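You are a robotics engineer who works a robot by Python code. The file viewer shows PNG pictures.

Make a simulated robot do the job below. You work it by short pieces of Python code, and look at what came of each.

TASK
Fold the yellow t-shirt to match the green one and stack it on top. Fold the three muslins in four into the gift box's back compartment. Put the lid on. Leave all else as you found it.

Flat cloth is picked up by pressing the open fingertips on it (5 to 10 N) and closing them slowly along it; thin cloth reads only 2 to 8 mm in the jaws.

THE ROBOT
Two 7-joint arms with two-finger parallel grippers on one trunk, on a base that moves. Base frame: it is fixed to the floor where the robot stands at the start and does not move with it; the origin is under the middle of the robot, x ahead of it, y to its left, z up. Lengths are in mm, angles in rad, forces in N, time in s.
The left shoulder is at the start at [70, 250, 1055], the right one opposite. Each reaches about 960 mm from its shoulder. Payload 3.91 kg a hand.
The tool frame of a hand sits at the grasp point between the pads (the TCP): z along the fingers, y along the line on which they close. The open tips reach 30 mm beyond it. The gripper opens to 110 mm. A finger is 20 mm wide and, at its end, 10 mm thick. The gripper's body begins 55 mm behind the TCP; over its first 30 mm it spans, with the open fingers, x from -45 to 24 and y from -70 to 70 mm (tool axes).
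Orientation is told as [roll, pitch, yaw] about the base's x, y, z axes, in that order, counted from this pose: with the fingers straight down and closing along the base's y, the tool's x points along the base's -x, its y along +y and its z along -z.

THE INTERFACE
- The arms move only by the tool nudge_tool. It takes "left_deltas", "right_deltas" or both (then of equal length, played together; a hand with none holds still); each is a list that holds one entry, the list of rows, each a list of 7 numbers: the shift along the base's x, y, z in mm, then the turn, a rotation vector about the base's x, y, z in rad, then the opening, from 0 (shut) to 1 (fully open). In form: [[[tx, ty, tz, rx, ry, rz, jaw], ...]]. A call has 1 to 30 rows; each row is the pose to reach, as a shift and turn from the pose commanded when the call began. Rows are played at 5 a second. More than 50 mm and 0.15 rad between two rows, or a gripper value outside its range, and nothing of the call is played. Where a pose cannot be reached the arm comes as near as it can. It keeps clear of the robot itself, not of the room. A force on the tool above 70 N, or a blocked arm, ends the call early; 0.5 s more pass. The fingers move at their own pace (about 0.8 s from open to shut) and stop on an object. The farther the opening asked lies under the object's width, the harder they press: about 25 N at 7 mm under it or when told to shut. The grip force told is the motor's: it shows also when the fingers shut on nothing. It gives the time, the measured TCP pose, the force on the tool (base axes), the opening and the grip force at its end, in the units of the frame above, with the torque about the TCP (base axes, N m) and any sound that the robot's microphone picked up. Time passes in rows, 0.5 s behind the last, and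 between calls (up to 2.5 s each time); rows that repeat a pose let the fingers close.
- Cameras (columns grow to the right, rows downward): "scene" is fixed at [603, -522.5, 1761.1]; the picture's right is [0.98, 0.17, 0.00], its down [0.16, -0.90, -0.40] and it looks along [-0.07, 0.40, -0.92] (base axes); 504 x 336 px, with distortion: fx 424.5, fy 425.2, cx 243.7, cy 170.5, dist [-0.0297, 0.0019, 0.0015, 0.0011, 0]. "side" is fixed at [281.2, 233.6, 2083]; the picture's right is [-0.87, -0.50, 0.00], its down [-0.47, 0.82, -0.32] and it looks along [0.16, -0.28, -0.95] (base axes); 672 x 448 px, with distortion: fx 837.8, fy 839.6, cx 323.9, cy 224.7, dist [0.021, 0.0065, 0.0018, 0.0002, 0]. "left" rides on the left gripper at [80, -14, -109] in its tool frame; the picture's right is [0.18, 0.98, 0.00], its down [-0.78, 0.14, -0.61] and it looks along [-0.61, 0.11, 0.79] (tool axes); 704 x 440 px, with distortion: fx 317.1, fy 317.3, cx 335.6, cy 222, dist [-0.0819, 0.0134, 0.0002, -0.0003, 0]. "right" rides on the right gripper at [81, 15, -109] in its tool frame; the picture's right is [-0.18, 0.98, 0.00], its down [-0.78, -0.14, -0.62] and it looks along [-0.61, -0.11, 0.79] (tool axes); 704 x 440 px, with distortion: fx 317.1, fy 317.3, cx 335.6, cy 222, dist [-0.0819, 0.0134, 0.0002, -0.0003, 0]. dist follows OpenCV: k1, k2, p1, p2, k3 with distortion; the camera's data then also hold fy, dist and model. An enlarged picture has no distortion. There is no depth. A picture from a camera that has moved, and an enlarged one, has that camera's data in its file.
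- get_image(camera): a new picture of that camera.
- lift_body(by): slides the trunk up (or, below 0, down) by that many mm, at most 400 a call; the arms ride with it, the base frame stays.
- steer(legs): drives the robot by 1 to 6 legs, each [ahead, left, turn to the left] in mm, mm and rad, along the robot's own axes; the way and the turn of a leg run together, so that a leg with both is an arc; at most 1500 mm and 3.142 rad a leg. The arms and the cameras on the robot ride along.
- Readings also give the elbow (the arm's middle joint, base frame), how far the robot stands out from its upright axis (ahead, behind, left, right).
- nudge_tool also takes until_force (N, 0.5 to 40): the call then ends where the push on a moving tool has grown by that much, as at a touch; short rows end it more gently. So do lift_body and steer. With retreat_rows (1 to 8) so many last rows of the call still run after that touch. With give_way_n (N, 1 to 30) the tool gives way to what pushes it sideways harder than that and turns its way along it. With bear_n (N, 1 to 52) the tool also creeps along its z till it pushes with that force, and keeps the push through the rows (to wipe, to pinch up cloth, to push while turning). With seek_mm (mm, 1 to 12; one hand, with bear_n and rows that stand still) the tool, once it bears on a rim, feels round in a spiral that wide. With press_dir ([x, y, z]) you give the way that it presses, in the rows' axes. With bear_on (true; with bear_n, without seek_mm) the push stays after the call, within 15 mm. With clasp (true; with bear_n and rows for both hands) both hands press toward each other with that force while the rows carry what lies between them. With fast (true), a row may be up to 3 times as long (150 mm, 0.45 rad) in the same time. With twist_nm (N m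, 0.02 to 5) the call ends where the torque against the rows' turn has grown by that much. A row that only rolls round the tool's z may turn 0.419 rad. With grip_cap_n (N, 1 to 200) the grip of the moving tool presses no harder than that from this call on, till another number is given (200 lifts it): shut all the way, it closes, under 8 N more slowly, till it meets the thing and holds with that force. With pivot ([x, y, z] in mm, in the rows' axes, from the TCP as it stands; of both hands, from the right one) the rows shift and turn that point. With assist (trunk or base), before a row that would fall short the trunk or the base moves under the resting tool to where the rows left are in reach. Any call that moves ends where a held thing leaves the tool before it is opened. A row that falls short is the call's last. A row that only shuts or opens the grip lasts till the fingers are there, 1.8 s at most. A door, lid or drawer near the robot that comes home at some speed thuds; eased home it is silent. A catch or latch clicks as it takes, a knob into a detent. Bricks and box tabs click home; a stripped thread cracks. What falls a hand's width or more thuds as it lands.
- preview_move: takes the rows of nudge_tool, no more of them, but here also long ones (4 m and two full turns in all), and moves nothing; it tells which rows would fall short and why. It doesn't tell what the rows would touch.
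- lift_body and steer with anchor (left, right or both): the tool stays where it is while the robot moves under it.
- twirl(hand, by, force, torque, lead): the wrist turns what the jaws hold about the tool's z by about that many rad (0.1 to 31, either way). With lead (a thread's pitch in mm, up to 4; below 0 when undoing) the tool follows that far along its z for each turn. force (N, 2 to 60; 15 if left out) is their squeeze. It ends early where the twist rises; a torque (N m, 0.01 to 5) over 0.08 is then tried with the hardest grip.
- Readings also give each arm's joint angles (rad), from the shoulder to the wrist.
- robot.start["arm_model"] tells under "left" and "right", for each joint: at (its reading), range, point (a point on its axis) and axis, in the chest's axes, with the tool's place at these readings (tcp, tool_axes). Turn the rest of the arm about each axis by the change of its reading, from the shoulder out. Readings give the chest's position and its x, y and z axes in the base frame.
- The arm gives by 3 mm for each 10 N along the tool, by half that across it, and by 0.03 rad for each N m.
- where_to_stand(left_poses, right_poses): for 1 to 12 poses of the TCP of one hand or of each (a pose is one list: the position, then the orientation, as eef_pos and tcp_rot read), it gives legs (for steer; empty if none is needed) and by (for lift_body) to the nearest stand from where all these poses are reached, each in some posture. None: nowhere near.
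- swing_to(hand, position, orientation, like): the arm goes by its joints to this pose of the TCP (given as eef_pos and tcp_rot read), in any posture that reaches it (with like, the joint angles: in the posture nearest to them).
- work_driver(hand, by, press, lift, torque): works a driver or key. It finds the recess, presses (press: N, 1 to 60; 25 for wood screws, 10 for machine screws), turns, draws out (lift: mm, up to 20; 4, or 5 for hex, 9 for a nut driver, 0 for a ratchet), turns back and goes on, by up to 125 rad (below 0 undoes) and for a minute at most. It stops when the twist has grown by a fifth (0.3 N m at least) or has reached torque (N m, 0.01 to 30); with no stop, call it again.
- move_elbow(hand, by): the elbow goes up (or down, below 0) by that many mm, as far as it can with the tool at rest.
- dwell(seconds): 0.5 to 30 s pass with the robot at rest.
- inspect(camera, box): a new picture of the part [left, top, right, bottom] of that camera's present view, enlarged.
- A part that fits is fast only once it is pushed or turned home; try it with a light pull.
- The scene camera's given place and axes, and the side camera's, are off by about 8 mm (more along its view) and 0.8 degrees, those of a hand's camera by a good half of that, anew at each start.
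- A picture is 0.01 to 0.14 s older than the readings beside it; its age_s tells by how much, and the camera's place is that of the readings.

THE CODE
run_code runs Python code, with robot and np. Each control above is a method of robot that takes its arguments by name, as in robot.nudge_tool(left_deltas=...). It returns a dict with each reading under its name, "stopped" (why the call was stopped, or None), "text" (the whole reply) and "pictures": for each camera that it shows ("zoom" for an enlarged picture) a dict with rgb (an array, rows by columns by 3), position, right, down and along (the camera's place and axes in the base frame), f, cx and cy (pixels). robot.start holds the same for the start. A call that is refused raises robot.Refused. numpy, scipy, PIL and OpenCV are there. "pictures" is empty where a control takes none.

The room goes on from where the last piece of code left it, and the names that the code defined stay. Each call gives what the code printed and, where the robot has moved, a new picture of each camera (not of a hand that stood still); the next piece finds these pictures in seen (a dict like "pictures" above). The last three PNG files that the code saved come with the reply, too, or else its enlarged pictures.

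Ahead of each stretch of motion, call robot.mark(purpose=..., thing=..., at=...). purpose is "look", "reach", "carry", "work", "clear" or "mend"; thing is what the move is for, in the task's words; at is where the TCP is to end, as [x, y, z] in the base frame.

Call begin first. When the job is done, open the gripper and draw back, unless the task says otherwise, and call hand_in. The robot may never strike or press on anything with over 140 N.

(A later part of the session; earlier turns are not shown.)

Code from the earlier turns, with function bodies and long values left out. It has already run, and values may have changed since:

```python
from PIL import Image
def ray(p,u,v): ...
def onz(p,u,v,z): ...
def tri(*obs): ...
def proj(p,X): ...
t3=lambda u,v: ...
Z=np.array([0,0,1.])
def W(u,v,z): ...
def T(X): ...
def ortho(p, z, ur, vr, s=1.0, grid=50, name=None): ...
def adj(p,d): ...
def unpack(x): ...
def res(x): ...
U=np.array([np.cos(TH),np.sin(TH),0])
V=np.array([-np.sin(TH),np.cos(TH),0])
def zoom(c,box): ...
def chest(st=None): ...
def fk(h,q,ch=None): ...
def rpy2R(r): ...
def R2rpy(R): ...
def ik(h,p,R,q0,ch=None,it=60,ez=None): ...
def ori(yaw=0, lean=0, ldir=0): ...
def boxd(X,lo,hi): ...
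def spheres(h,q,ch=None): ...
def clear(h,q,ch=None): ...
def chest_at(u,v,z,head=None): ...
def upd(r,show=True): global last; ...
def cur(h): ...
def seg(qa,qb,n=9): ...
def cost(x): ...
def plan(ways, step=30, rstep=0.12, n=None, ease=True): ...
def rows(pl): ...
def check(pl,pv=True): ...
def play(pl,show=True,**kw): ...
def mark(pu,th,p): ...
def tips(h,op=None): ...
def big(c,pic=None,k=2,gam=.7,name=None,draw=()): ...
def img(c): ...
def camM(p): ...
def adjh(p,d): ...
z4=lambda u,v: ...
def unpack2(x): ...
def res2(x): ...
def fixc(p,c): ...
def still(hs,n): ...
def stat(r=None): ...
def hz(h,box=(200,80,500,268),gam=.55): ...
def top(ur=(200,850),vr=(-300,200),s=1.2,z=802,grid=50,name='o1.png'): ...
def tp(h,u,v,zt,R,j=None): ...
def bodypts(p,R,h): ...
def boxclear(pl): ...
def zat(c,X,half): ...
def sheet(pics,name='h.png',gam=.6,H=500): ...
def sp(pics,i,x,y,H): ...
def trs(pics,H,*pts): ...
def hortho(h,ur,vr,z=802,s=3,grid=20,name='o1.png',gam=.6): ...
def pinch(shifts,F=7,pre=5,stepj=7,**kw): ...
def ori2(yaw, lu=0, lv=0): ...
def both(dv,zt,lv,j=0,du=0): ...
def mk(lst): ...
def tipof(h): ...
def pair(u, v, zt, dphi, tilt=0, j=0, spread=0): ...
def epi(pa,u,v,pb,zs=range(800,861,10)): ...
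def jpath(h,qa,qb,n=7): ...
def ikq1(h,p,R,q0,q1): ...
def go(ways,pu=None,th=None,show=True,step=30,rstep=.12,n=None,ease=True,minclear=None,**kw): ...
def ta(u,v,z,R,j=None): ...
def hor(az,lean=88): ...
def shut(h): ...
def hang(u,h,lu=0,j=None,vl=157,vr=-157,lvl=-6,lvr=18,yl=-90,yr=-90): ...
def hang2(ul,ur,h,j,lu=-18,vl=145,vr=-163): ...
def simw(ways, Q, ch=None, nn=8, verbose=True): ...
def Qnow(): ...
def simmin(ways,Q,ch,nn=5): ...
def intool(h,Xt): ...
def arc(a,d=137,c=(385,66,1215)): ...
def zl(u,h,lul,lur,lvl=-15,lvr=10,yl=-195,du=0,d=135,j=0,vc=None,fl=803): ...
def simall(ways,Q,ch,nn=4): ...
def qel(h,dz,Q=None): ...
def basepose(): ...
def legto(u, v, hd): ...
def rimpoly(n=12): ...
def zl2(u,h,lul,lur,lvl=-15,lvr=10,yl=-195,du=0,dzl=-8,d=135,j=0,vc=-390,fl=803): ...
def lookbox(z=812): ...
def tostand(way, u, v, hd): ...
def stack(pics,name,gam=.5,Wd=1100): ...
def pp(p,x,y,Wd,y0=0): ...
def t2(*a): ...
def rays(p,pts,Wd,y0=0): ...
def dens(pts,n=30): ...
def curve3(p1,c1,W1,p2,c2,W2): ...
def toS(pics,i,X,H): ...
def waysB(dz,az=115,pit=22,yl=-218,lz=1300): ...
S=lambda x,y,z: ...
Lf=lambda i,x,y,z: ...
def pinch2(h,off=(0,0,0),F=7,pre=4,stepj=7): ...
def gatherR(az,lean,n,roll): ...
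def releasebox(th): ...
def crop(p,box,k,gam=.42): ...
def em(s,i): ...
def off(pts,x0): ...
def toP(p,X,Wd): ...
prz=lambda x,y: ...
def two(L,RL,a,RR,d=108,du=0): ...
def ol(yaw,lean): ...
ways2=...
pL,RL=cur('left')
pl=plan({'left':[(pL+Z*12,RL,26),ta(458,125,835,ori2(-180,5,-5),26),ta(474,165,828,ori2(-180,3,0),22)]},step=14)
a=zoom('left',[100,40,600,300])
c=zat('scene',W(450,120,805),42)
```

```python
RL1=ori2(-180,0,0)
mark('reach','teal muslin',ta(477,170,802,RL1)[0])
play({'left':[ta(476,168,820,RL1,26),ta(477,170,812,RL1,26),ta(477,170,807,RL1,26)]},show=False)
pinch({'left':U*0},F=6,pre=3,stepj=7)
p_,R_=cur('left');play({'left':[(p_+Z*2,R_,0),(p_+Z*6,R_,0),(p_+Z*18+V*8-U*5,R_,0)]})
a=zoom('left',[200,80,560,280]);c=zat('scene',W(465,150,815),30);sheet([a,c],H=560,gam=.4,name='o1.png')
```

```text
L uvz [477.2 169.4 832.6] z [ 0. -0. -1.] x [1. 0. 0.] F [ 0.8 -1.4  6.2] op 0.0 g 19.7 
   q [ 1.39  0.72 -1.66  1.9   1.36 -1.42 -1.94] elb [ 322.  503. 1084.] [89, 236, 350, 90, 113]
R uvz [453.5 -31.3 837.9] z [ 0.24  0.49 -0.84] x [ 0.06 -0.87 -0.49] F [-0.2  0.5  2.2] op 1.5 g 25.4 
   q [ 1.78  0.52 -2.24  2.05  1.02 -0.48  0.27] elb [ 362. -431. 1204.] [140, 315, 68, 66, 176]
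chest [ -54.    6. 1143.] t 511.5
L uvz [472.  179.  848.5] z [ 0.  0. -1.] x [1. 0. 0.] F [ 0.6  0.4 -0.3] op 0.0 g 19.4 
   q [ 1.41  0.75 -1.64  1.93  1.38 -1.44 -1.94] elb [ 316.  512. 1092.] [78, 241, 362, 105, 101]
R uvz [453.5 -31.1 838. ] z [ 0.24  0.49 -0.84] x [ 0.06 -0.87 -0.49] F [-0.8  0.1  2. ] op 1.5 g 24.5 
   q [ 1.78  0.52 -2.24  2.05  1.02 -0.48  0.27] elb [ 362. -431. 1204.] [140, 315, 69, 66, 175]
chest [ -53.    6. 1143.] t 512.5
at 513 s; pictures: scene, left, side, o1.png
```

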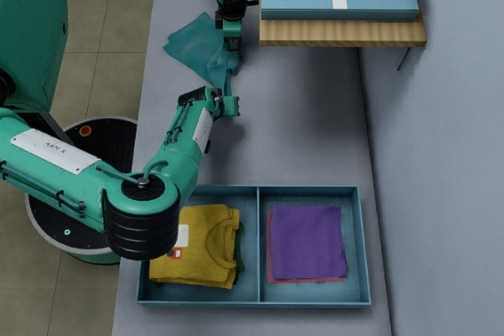

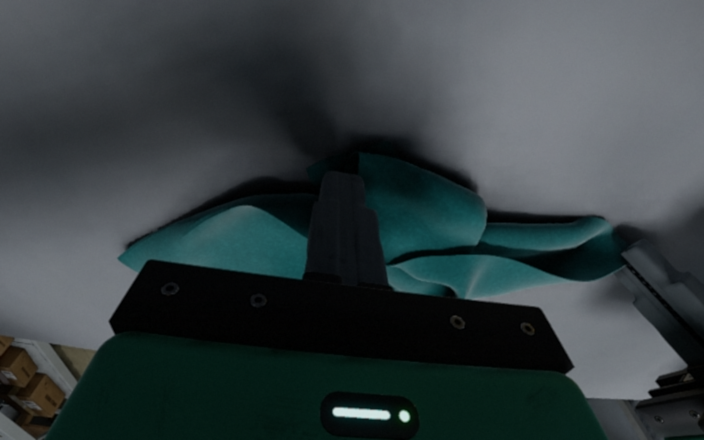

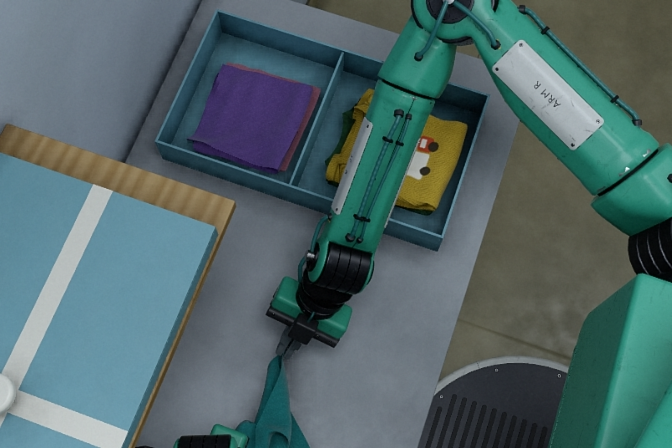

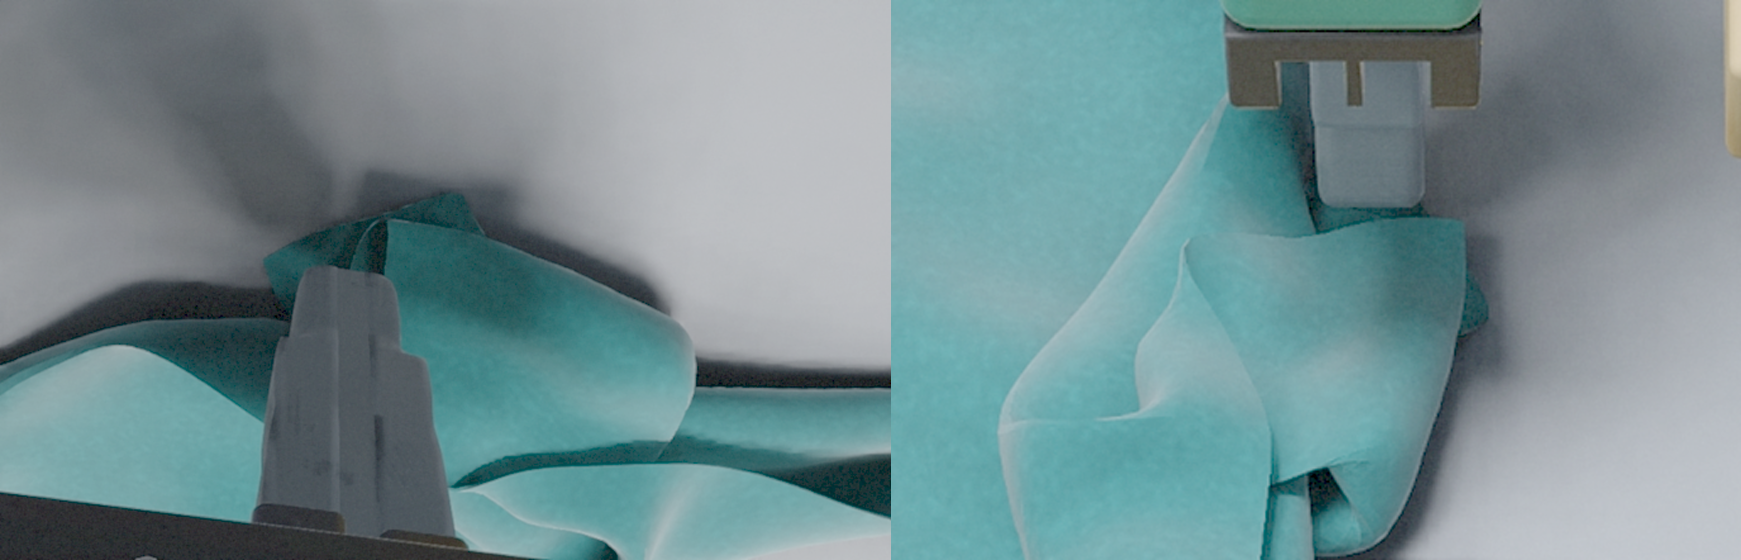

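```python
pics=[a,c]
for nme,p1,p2 in [('crest',(388,220),(1463,220)),('tip2',(462,192),(1488,315)),('bend',(693,350),(1400,530))]:
    print(nme,trs(pics,560,p1,p2))
for xy in [(1463,220),(1400,220),(1320,234),(1250,236),(1190,238)]:
    print(xy,[T(onz(*sp(pics,1,*xy,560),z)).round().tolist() for z in (805,815)])
print(T(onz(*sp(pics,0,264,262,560),803)))
```

```text
crest (array([492.7, 170.8, 812.9]), [1.1, 1.1])
tip2 (array([497.7, 155. , 803.2]), [1.1, 1.1])
bend (array([478.4,  94.7, 815.8]), [4.1, 4.1])
(1463, 220) [[494.0, 177.0, 805.0], [494.0, 168.0, 815.0]]
(1400, 220) [[481.0, 177.0, 805.0], [481.0, 168.0, 815.0]]
(1320, 234) [[465.0, 173.0, 805.0], [465.0, 165.0, 815.0]]
(1250, 236) [[450.0, 173.0, 805.0], [451.0, 164.0, 815.0]]
(1190, 238) [[438.0, 172.0, 805.0], [439.0, 164.0, 815.0]]
[471.84 195.37 803.  ]
at 513 s; pictures: none, as the robot has not moved
```

```python
mark('mend','teal muslin',ta(480,161,802,RL1)[0])
play({'left':[ta(475,173,824,RL1,20),ta(478,165,826,RL1,40),ta(480,161,822,RL1,44),ta(480,161,814,RL1,44),ta(480,161,808,RL1,44)]},show=False)
pinch({'left':U*0},F=6,pre=3,stepj=8)
p_,R_=cur('left');play({'left':[(p_+Z*2,R_,0),(p_+Z*6,R_,0),(p_+Z*18+V*10-U*6,R_,0)]})
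a=zoom('left',[200,80,560,280]);c=zat('scene',W(465,150,815),30);sheet([a,c],H=560,gam=.4,name='o1.png')
```

```text
L uvz [480.3 160.  832.6] z [-0. -0. -1.] x [ 1. -0.  0.] F [1.  0.7 4.8] op 2.3 g 8.0 
   q [ 1.38  0.69 -1.64  1.88  1.37 -1.43 -1.93] elb [ 328.  495. 1080.] [88, 232, 342, 90, 111]
R uvz [453.5 -31.2 838. ] z [ 0.24  0.49 -0.84] x [ 0.06 -0.87 -0.49] F [-0.9  0.3  2.1] op 1.5 g 24.6 
   q [ 1.78  0.52 -2.24  2.05  1.02 -0.48  0.27] elb [ 362. -431. 1204.] [140, 316, 68, 66, 176]
chest [ -53.    6. 1143.] t 516.9
L uvz [473.9 169.9 848.7] z [ 0. -0. -1.] x [ 1. -0.  0.] F [ 1.1 -0.2 -0.2] op 2.3 g 8.4 
   q [ 1.4   0.73 -1.63  1.92  1.38 -1.45 -1.93] elb [ 321.  506. 1088.] [77, 239, 354, 105, 100]
R uvz [453.6 -31.2 837.9] z [ 0.24  0.49 -0.84] x [ 0.06 -0.87 -0.49] F [-1.1  0.4  2.6] op 1.5 g 25.0 
   q [ 1.78  0.52 -2.24  2.05  1.02 -0.48  0.27] elb [ 362. -431. 1204.] [140, 315, 68, 66, 176]
chest [ -53.    6. 1143.] t 518.0
at 518 s; pictures: scene, left, side, o1.png
```

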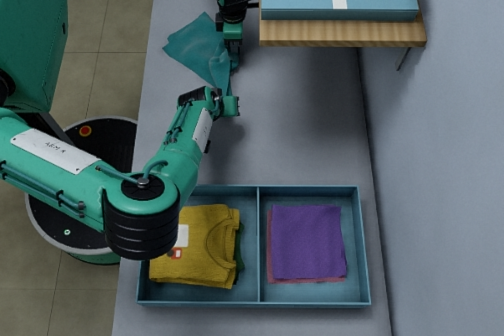

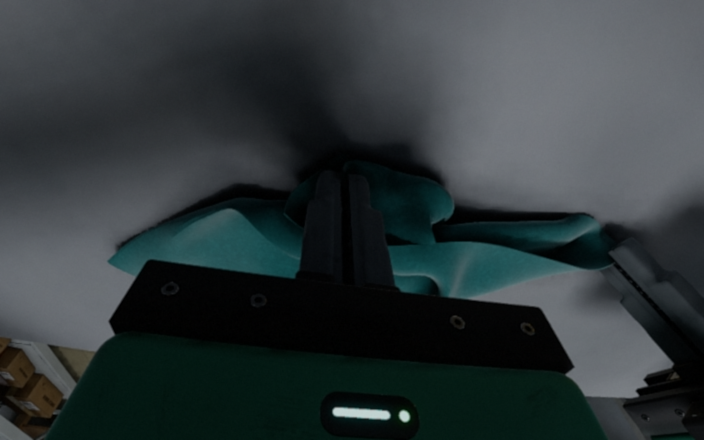

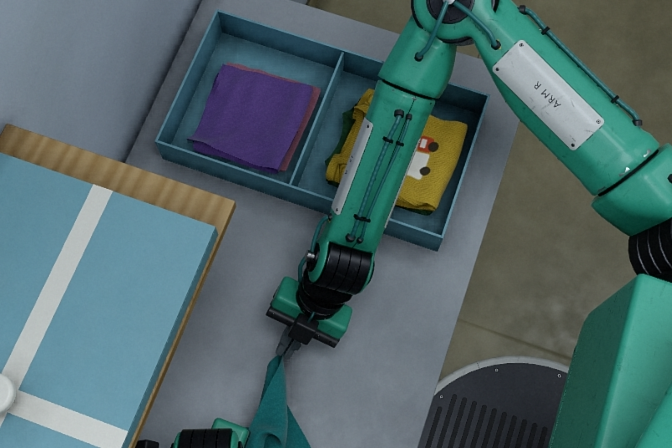

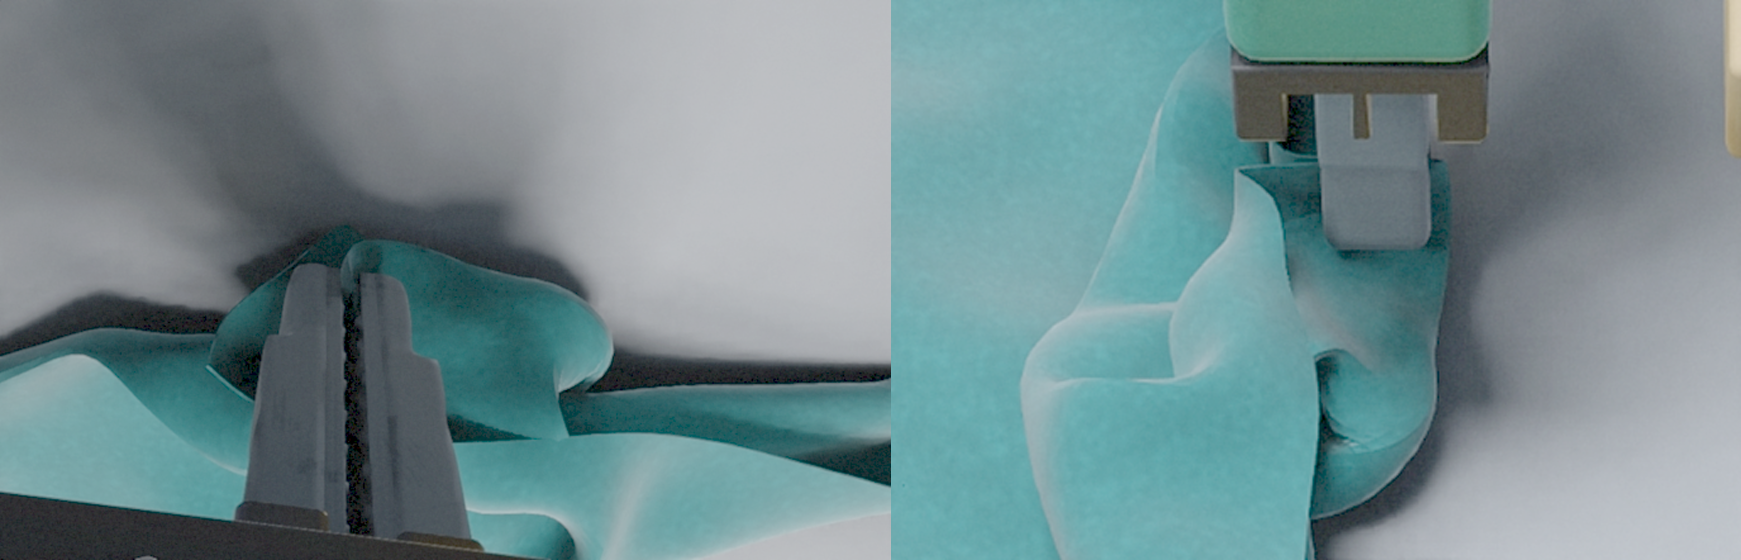

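```python
def two2(u,z,d,lu,vr=-18,dzr=0):
    return (ta(u,vr+d,z,ori2(-180,lu,0),0),ta(u,vr,z+dzr,ori2(90,lu,24),0))
ways=mk([two2(452,850,200,8),two2(405,920,212,14),two2(345,1010,215,14)])
go(ways,'mend','teal muslin',step=22)
sheet([zoom('left',[150,20,650,300]),zat('scene',W(370,80,930),75)],H=540,gam=.5,name='o1.png')
```

```text
chk left 13 rows {'shelf': 77, 'wall': 245, 'box': 357, 'table': 109, 'lid': 94} err 0.0 q [ 1.71  0.93 -1.42  2.46  1.59 -1.66 -1.61]
 chk right 13 rows {'shelf': 91, 'wall': 310, 'box': 72, 'table': 75, 'lid': 121} err 0.0 q [ 2.36  0.52 -2.15  2.4   1.6  -0.63  0.26]
 arms apart 124
 pv: every row is in reach
L uvz [ 338.3  197.2 1038.7] z [ 0.23 -0.   -0.97] x [0.97 0.   0.23] F [ 0.7  0.1 -0.3] op 2.3 g 8.3 
   q [ 1.7   0.93 -1.4   2.47  1.59 -1.67 -1.61] elb [ 266.  564. 1180.] [112, 404, 440, 286, 115]
R uvz [ 338.7  -30.3 1036. ] z [ 0.23  0.4  -0.89] x [ 0.05 -0.91 -0.4 ] F [-0.9  1.1 -0.2] op 1.5 g 24.9 
   q [ 2.18  0.6  -1.96  2.4   1.55 -0.82  0.26] elb [ 295. -455. 1333.] [143, 431, 226, 268, 152]
chest [ -53.    6. 1143.] t 521.3
at 521 s; pictures: scene, right, left, side, o1.png
```

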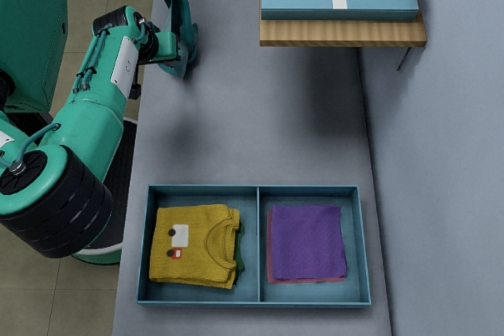

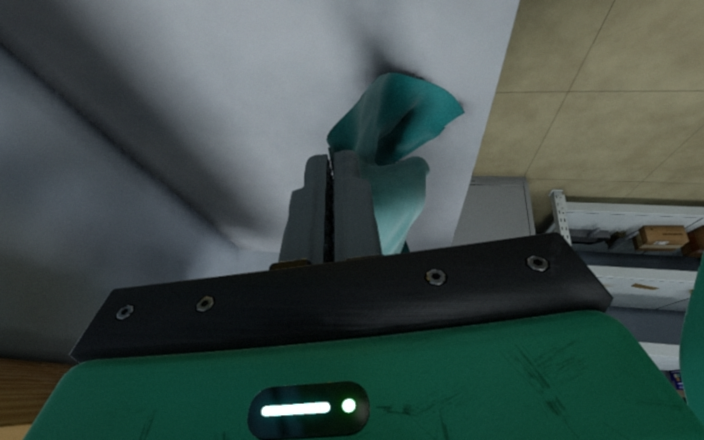

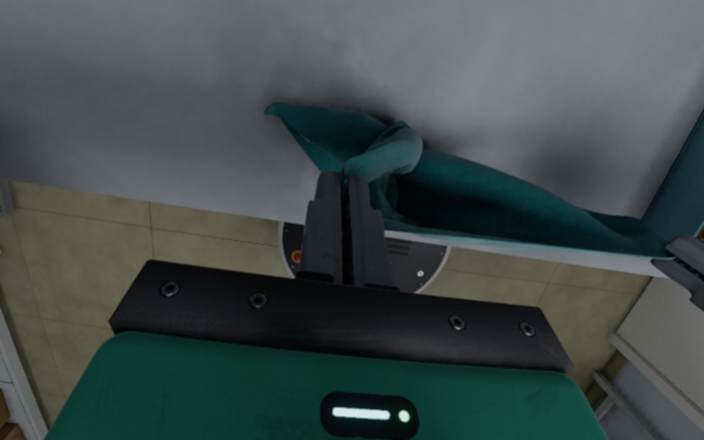

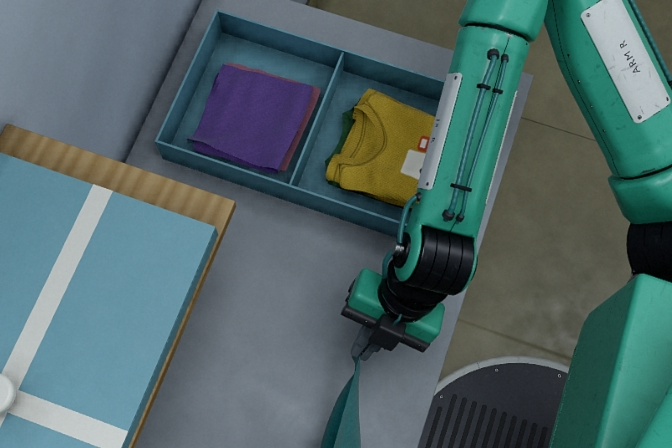

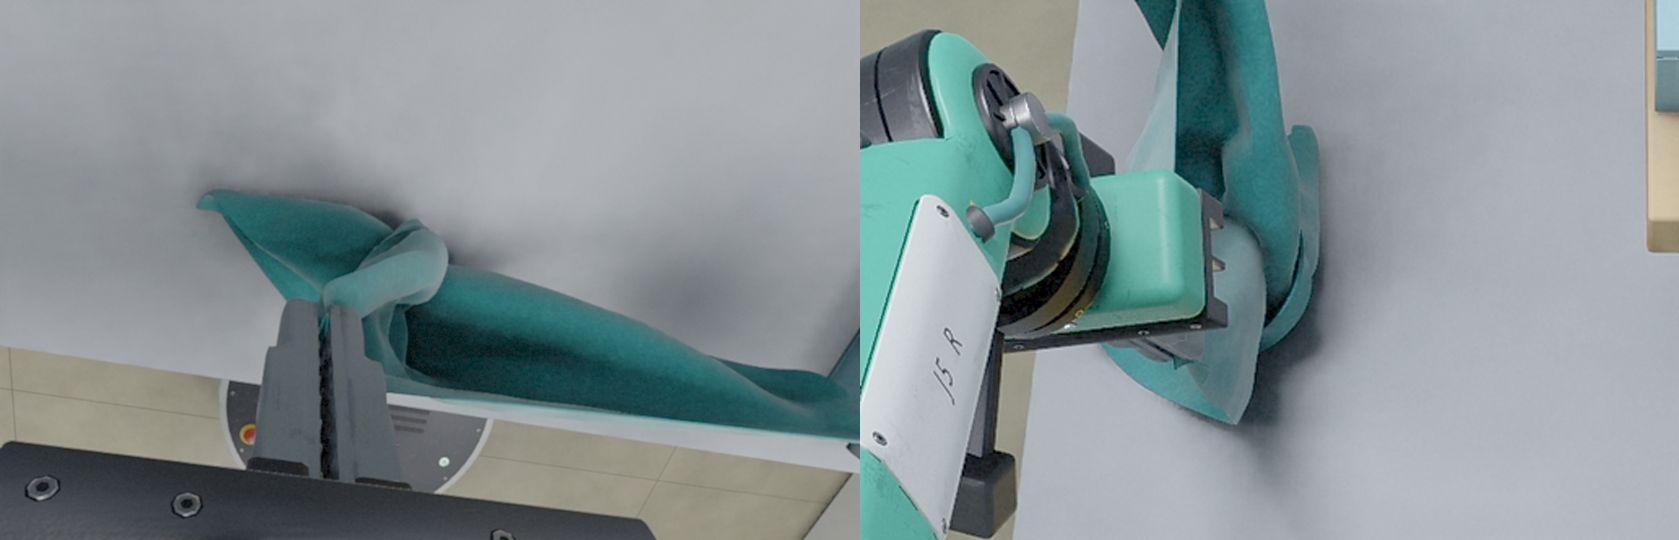

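```python
ways=mk([two2(392,945,216,18),two2(440,872,216,14),two2(484,809,217,5,dzr=4)])
go(ways,'mend','teal muslin',step=20)
hortho('left',(400,540),(-40,280),802.5,3,20,'o1.png',gam=.4);a=zoom('left',[200,60,704,320]);stack([a],'o2.png',gam=.4,Wd=1500);c=zat('scene',W(450,110,805),45);stack([c],'o3.png',gam=.5,Wd=1100)
```

```text
chk left 14 rows {'shelf': 81, 'wall': 238, 'box': 380, 'table': 91, 'lid': 98} err 0.0 q [ 1.38  0.8  -1.64  1.94  1.29 -1.39 -1.96]
 chk right 14 rows {'shelf': 93, 'wall': 272, 'box': 79, 'table': 80, 'lid': 129} err 0.0 q [ 1.77  0.47 -2.19  1.87  1.63 -0.59 -0.25]
 arms apart 140
 pv: every row is in reach
L uvz [480.9 198.9 839.3] z [ 0.09  0.   -1.  ] x [1.   0.   0.09] F [ 0.5 -0.8 -0.2] op 2.3 g 8.3 
   q [ 1.38  0.8  -1.65  1.96  1.28 -1.39 -1.95] elb [ 301.  528. 1088.] [91, 243, 380, 92, 114]
R uvz [481.2 -29.8 840.1] z [ 0.09  0.41 -0.91] x [ 0.02 -0.91 -0.41] F [-0.4  1.2  0.7] op 1.5 g 24.8 
   q [ 1.78  0.47 -2.19  1.88  1.6  -0.59 -0.23] elb [ 371. -411. 1208.] [94, 276, 80, 82, 131]
chest [ -53.    6. 1144.] t 524.6
at 525 s; pictures: scene, right, left, side, o1.png, o2.png, o3.png
```

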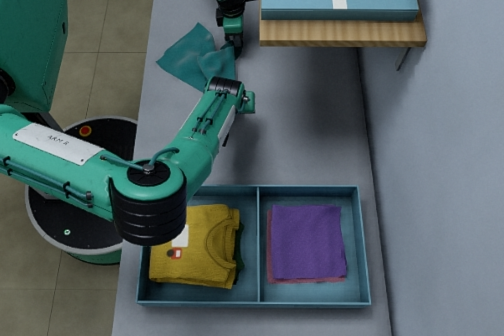

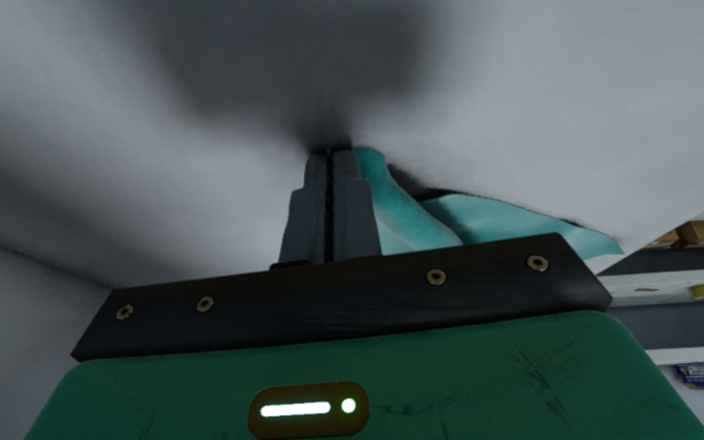

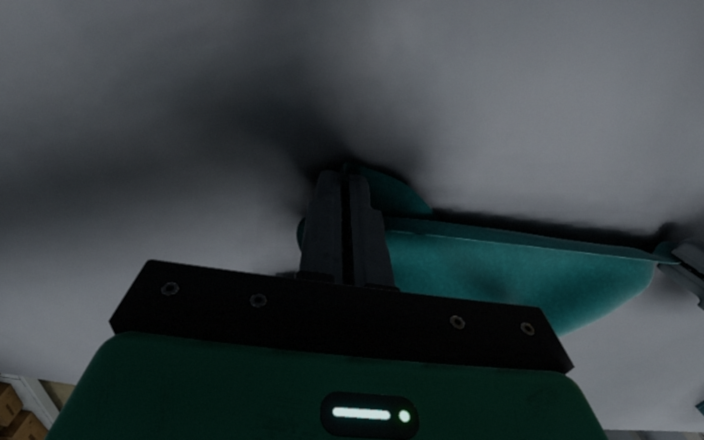

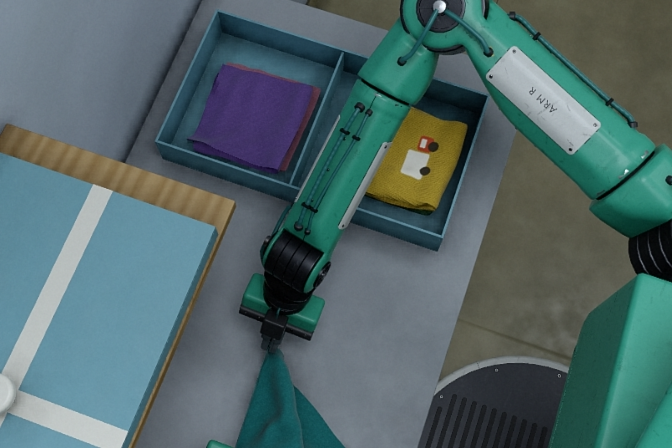

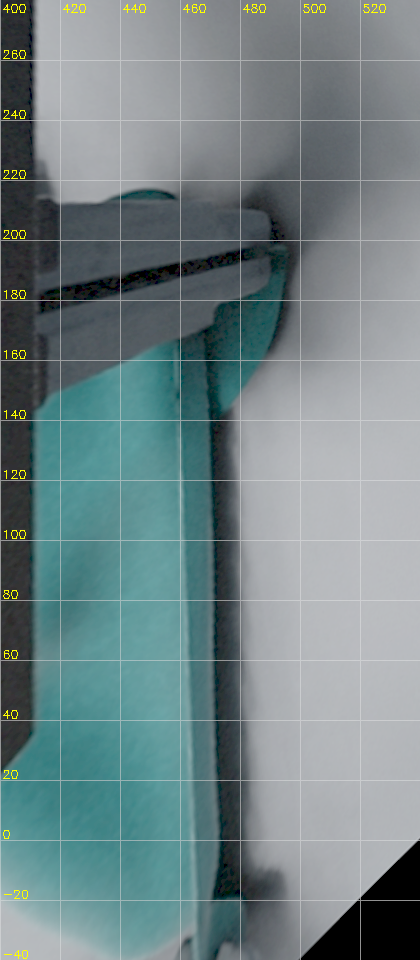

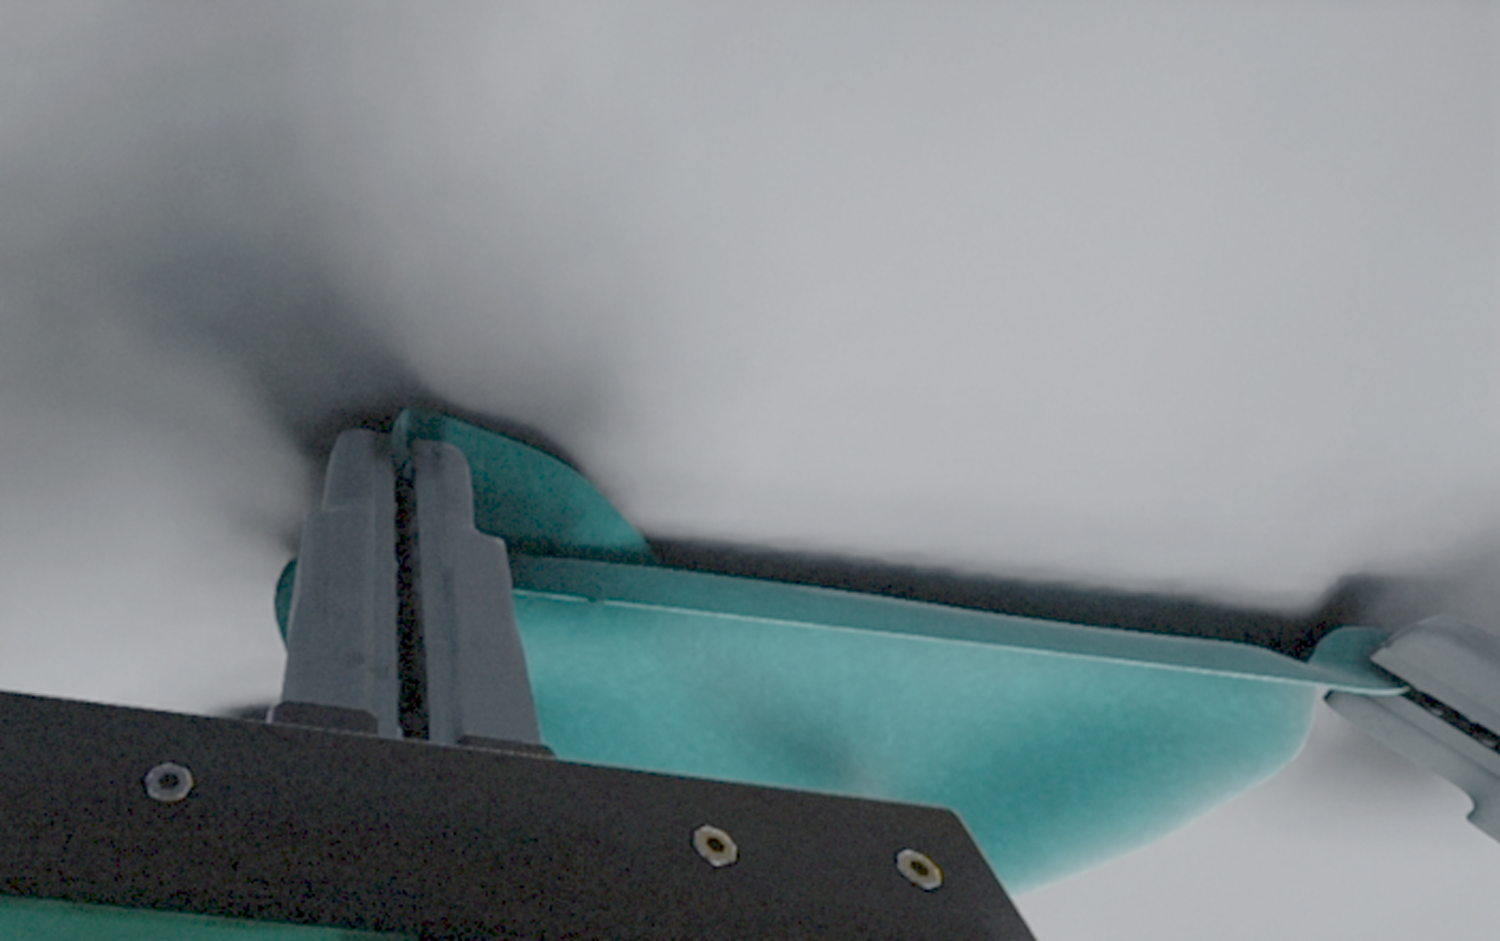

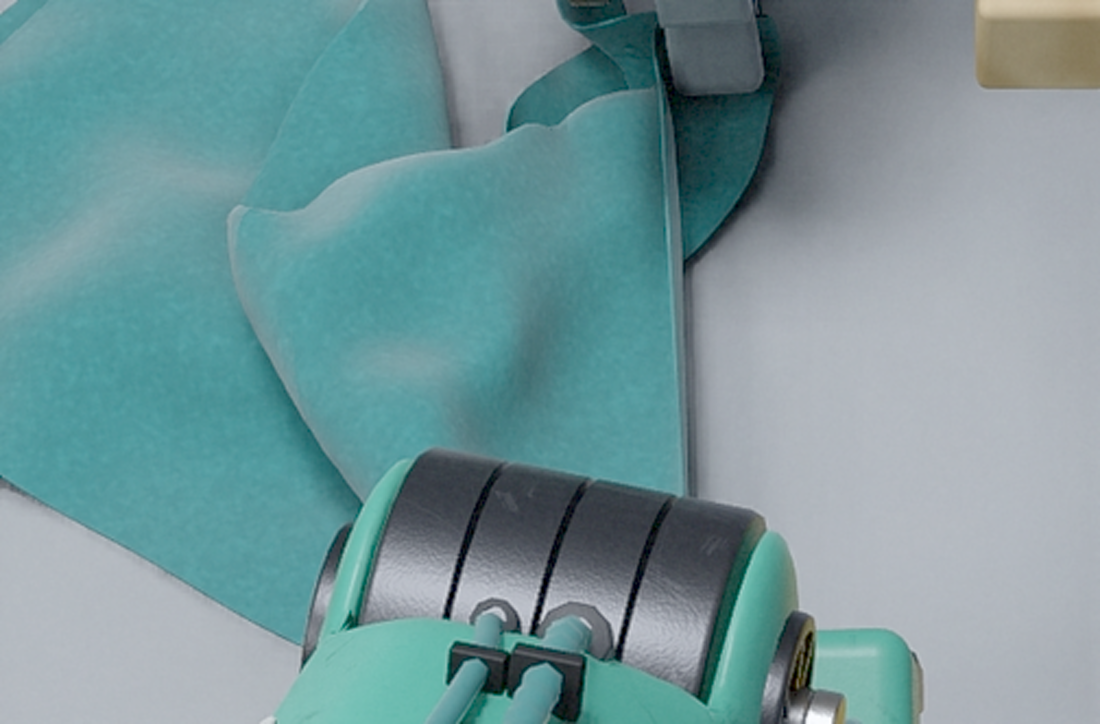

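```python
pL,RL=cur('left')
pl=plan({'left':[(pL+Z*14+V*2,RL,32),ta(482,170,836,ori2(-180,2,0),32),ta(474,134,828,ori2(-180,0,0),32)]},step=16)
pl['left']=[(pL,RL,16),(pL+V*2,RL,30)]+[(p,R,32) for p,R,j in pl['left']]
t=check(pl);mark('reach','teal muslin',pl['left'][-1][0]);play(pl)
hortho('left',(400,540),(-40,260),802.5,3,20,'o1.png',gam=.4);a=zoom('left',[160,60,660,320]);stack([a],'o2.png',gam=.4,Wd=1500);c=zat('scene',W(450,130,805),36);stack([c],'o3.png',gam=.5,Wd=1100)
```

```text
chk left 8 rows {'shelf': 61, 'wall': 232, 'box': 319, 'table': 91, 'lid': 84} err 0.0 q [ 1.41  0.64 -1.62  1.89  1.4  -1.47 -1.88]
 arms apart 78
 pv: every row is in reach
L uvz [474.2 134.  857.6] z [ 0.  0. -1.] x [1. 0. 0.] F [ 0.5  0.1 -0.5] op 31.9 g 0.1 
   q [ 1.42  0.64 -1.63  1.9   1.4  -1.47 -1.87] elb [ 342.  479. 1090.] [69, 239, 319, 113, 92]
R uvz [481.3 -30.  840.4] z [ 0.09  0.41 -0.91] x [ 0.02 -0.91 -0.41] F [-0.6  0.5 -0.1] op 1.5 g 24.8 
   q [ 1.78  0.47 -2.18  1.89  1.6  -0.59 -0.23] elb [ 371. -412. 1207.] [93, 275, 81, 83, 130]
chest [ -52.    6. 1142.] t 531.6
at 532 s; pictures: scene, left, side, o1.png, o2.png, o3.png
```

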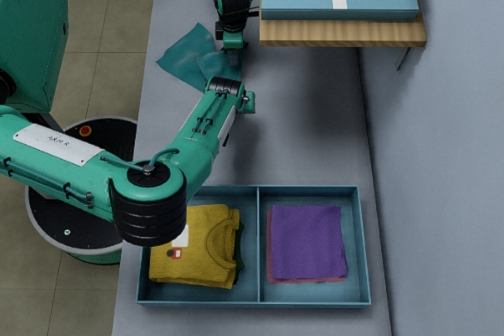

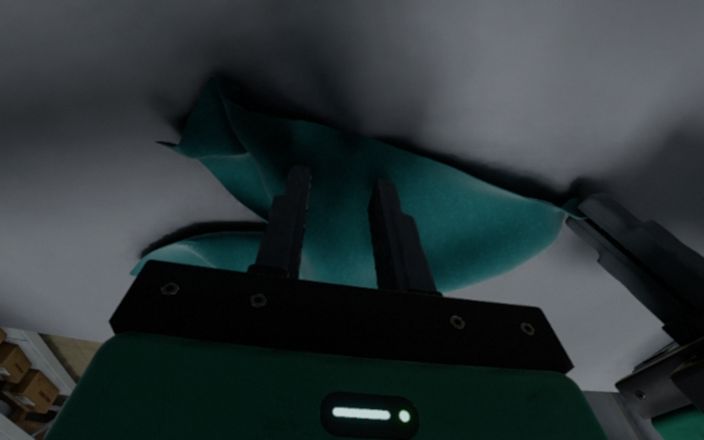

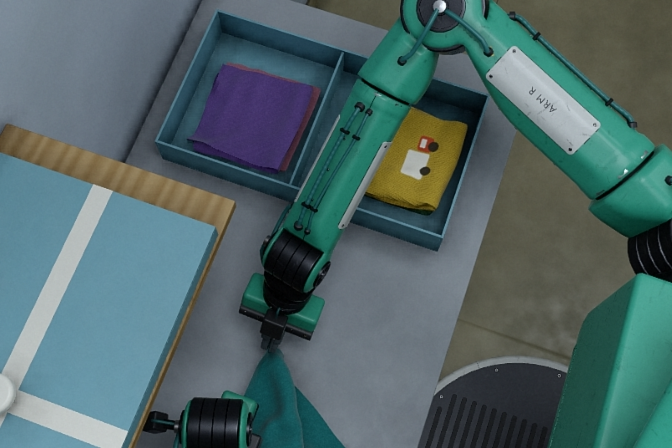

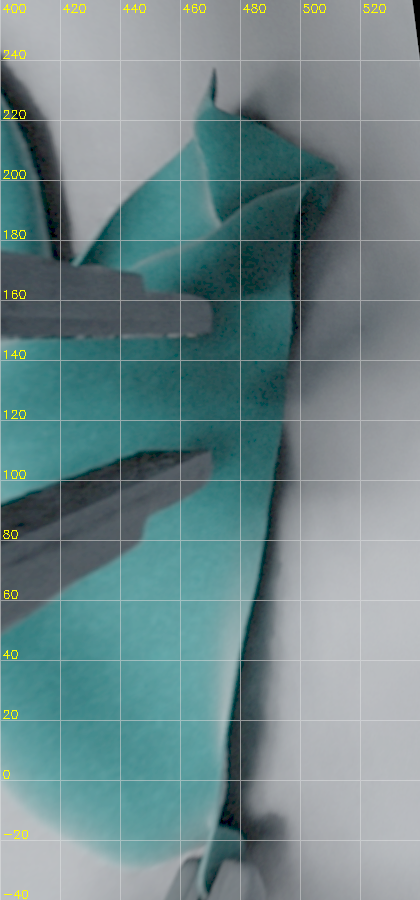

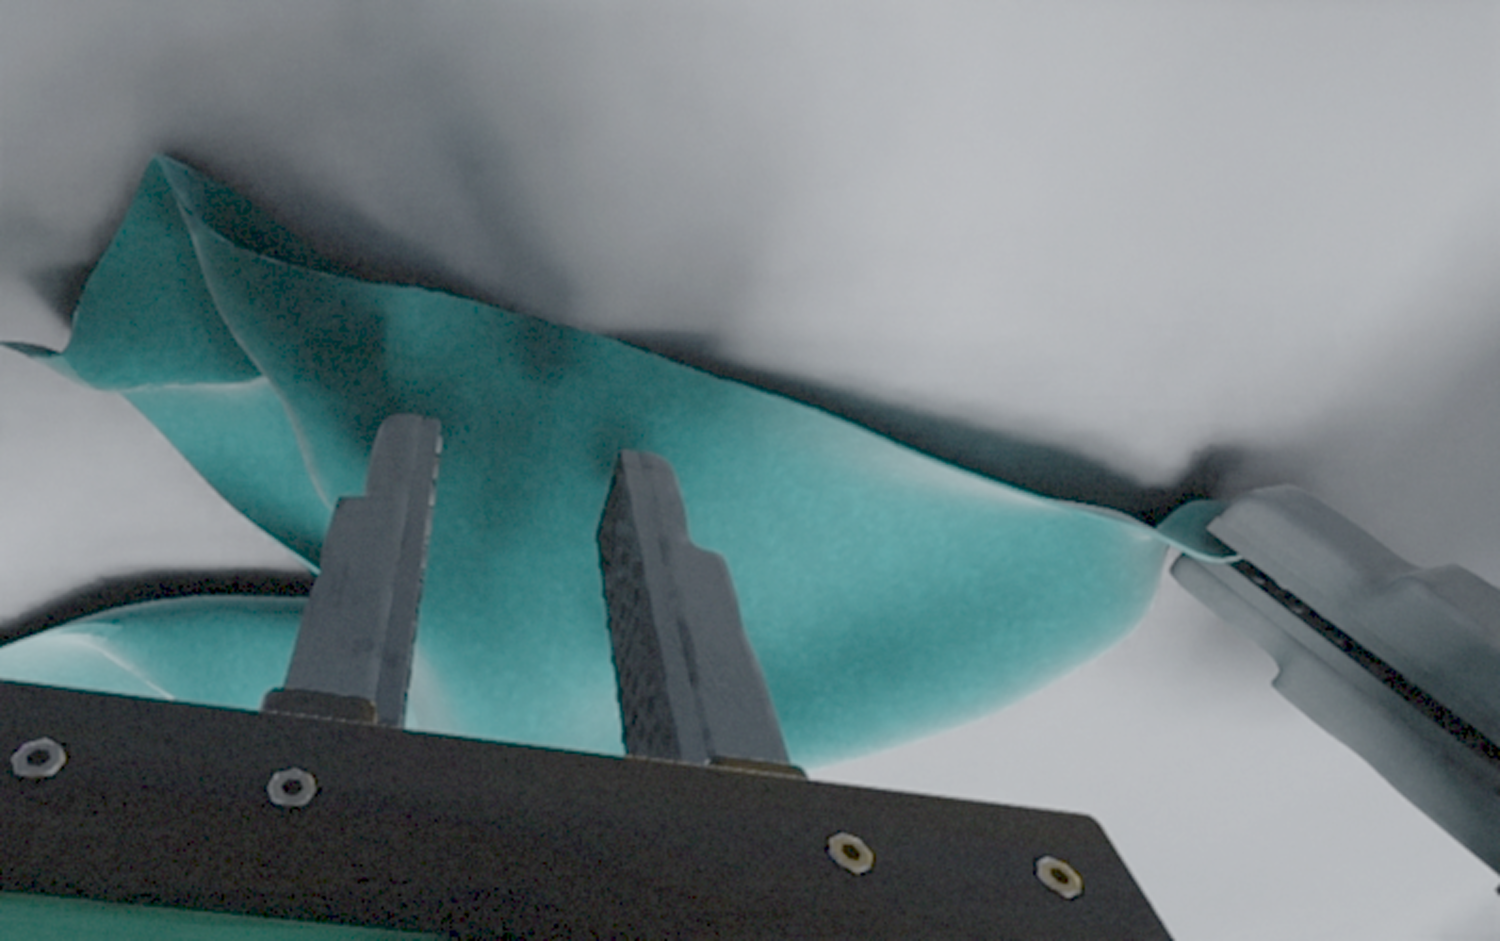

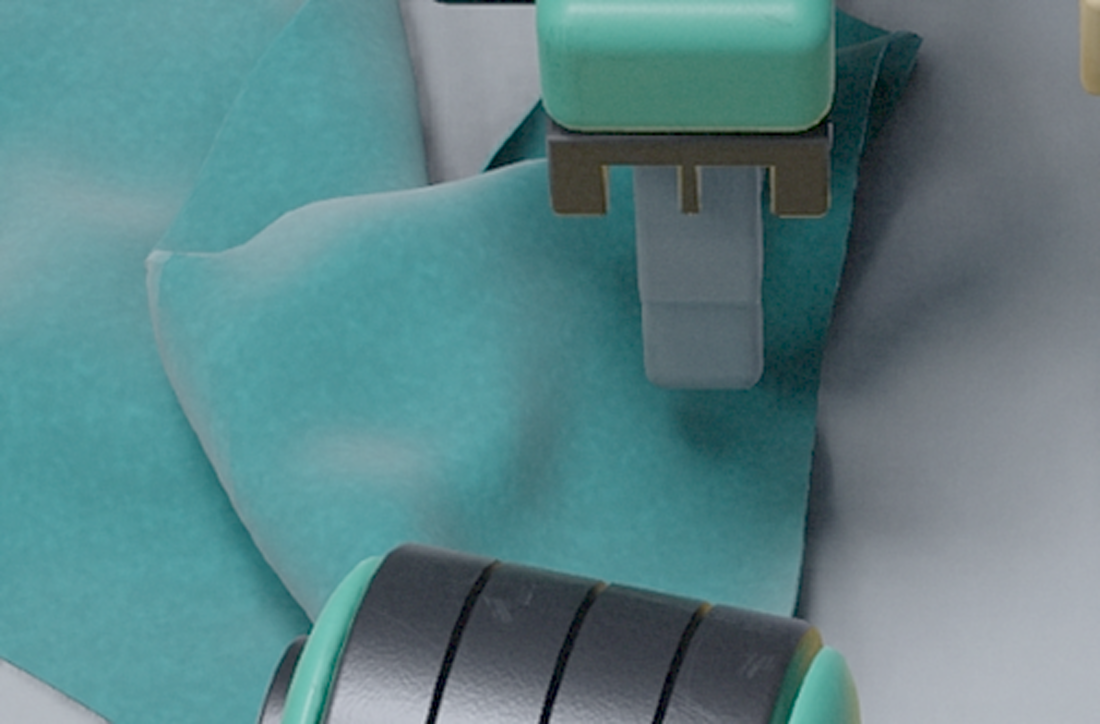

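```python
pR,RR=cur('right');ent=T(pR+RR@np.array([-10,0,21.]))
print('entry',ent, 'seen',T(onz(*pp(a,1238,557,1500),ent[2])))
pts=[(1190,550,819),(1140,522,816),(1050,500,812),(950,465,808),(830,412,805),(700,368,803.5),(600,335,803),(520,312,803),(440,290,803),(340,277,804)]
P=np.vstack([ent,[T(onz(*pp(a,x,y,1500),z)) for x,y,z in pts]]);s=26+np.r_[0,np.cumsum(np.linalg.norm(np.diff(P,axis=0),axis=1))]
for p_,s_ in zip(P,s): print(p_.round(1),round(s_,1))
r_=zoom('right',[280,110,400,186]);sd=zat('side',W(484,-15,812),24);sheet([r_,sd],H=600,gam=.45,name='o1.png')
for x in (10,14,18,22): print(x,[toS([r_],0,pR+RR@np.array([x,0,z]),600).tolist() for z in (18,24,30)])
```

```text
entry [482.89 -12.34 825.37] seen [480.88 -13.18 825.37]
[482.9 -12.3 825.4] 26.0
[477.2  -9.5 819. ] 35.0
[480.1   2.3 816. ] 47.5
[479.7  20.4 812. ] 66.1
[481.8  42.4 808. ] 88.6
[487.6  70.7 805. ] 117.5
[491.4  99.4 803.5] 146.6
[494.3 120.6 803. ] 168.0
[496.  136.9 803. ] 184.3
[497.5 152.6 803. ] 200.1
[497.  171.2 804. ] 218.8
10 [[399.0, 415.0], [400.0, 366.0], [400.0, 320.0]]
14 [[385.0, 349.0], [387.0, 302.0], [388.0, 257.0]]
18 [[371.0, 281.0], [373.0, 235.0], [375.0, 192.0]]
22 [[356.0, 211.0], [359.0, 166.0], [361.0, 125.0]]
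at 532 s; pictures: o1.png
```

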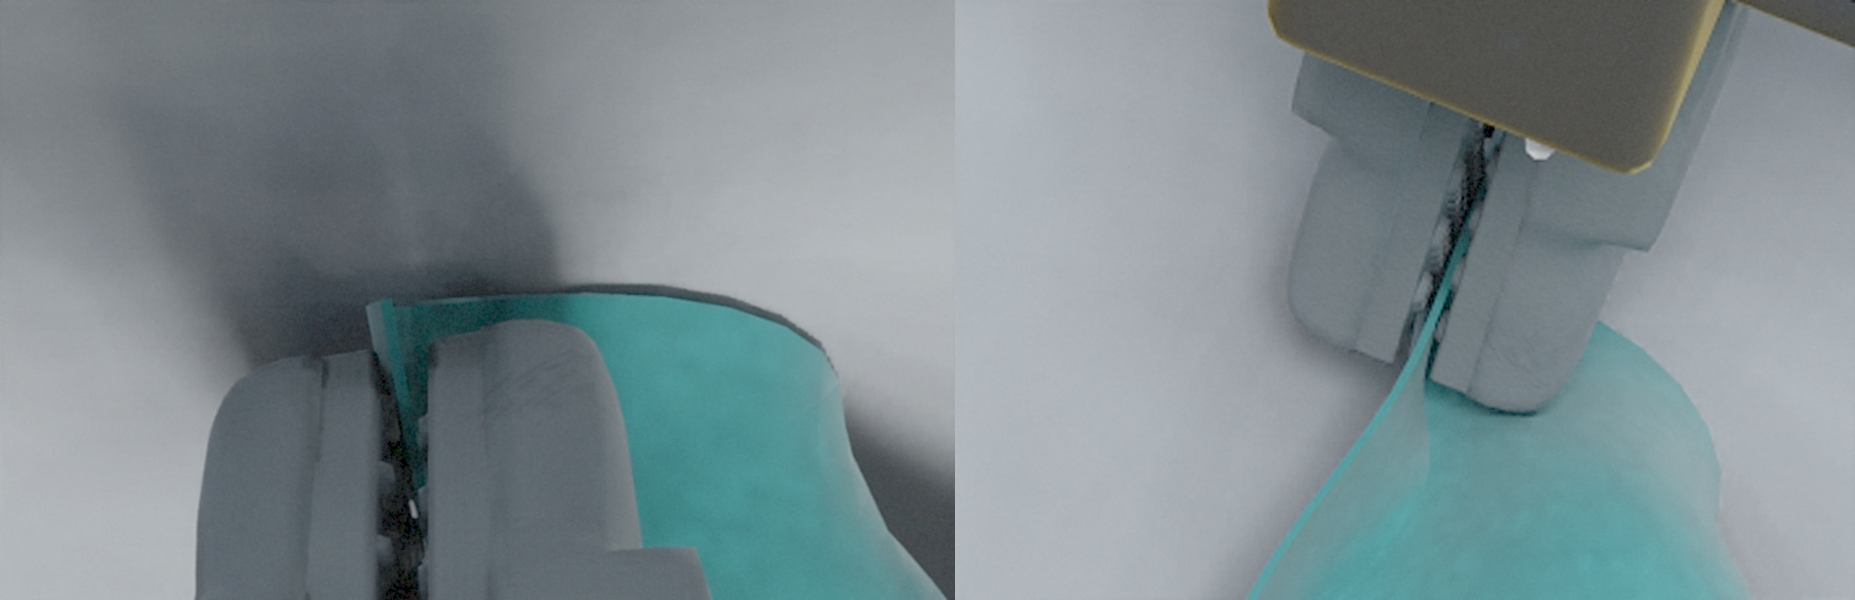

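```python
RL2=ori2(-187,-1,0)
mark('reach','teal muslin',ta(483.5,123,802,RL2)[0])
pR,RR=cur('right')
pl={'left':[ta(479,128,820,ori2(-183,0,0),32),ta(483,124,812,RL2,32),ta(483.5,123.3,806,RL2,32),ta(483.5,123.3,803,RL2,32)]}
pl['left']+=[pl['left'][-1]]*6
pl['right']=[(pR,RR,0)]*3+[(pR,RR,16),(pR,RR,22),(pR-RR[:,2]*6,RR,26),(pR-RR[:,2]*20+Z*4,RR,32),(pR-RR[:,2]*36+Z*14-U*8,RR,38),(pR-RR[:,2]*46+Z*26-U*22,RR,40),(pR-RR[:,2]*48+Z*30-U*30,RR,40)]
t=check(pl);play(pl)
o=hortho('left',(420,540),(-60,260),802.5,3,20,None,gam=.4)
mark('work','teal muslin',cur('left')[0])
pinch({'left':U*0},F=7,pre=3,stepj=5)
p_,R_=cur('left');play({'left':[(p_+Z*1.5,R_,0),(p_+Z*3,R_,0),(p_+Z*7,R_,0),(p_+Z*14-U*3,R_,0)]})
o2=hortho('left',(420,540),(-60,260),802.5,3,20,None,gam=.4);Image.fromarray(np.hstack([o,o2])).save('o2.png')
a=zoom('left',[260,120,450,240]);c=zat('scene',W(480,120,815),24)
sheet([a,c],H=600,gam=.35,name='o1.png')
```

```text
chk left 10 rows {'shelf': 74, 'wall': 222, 'box': 304, 'table': 87, 'lid': 97} err 0.0 q [ 1.39  0.6  -1.65  1.82  1.39 -1.44 -2.02]
 chk right 10 rows {'shelf': 67, 'wall': 273, 'box': 79, 'table': 80, 'lid': 99} err 0.0 q [ 1.92  0.57 -2.15  2.04  1.68 -0.67 -0.21]
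 arms apart 68
 pv: every row is in reach
L uvz [484.  123.3 833. ] z [-0.02  0.   -1.  ] x [ 0.99 -0.12 -0.02] F [ 0.6  0.1 -0.4] op 31.9 g 0.0 
   q [ 1.38  0.6  -1.65  1.83  1.39 -1.44 -2.02] elb [ 348.  464. 1079.] [86, 225, 304, 89, 110]
R uvz [447.3 -50.2 914.1] z [ 0.09  0.41 -0.91] x [ 0.02 -0.91 -0.41] F [-0.3  0.4 -0.1] op 40.7 g 0.1 
   q [ 1.92  0.58 -2.15  2.05  1.67 -0.68 -0.2 ] elb [ 339. -448. 1252.] [71, 310, 112, 156, 102]
chest [ -52.    6. 1143.] t 534.1
L uvz [484.3 122.5 831.3] z [-0.02 -0.   -1.  ] x [ 0.99 -0.12 -0.02] F [-0.3  1.6  9.2] op 0.0 g 19.4 
   q [ 1.38  0.6  -1.64  1.82  1.38 -1.44 -2.02] elb [ 348.  464. 1077.] [88, 226, 304, 87, 111]
R uvz [447.  -50.4 914.1] z [ 0.09  0.41 -0.91] x [ 0.02 -0.91 -0.41] F [-0.4  0.2  0. ] op 40.7 g 0.0 
   q [ 1.92  0.57 -2.15  2.05  1.67 -0.68 -0.2 ] elb [ 339. -448. 1252.] [71, 310, 113, 156, 102]
chest [ -53.    5. 1143.] t 537.7
L uvz [480.6 123.7 842. ] z [-0.02 -0.   -1.  ] x [ 0.99 -0.12 -0.02] F [ 1.1 -0.2 -0.4] op 0.0 g 18.8 
   q [ 1.39  0.61 -1.63  1.85  1.4  -1.46 -2.01] elb [ 348.  467. 1082.] [78, 229, 306, 98, 102]
R uvz [447.4 -50.3 914. ] z [ 0.08  0.41 -0.91] x [ 0.02 -0.91 -0.41] F [-0.2  0.4 -0.2] op 40.7 g 0.0 
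   q [ 1.92  0.58 -2.15  2.05  1.67 -0.68 -0.2 ] elb [ 339. -448. 1252.] [71, 309, 112, 156, 102]
chest [ -53.    6. 1144.] t 539.1
at 539 s; pictures: scene, right, left, side, o2.png, o1.png
```

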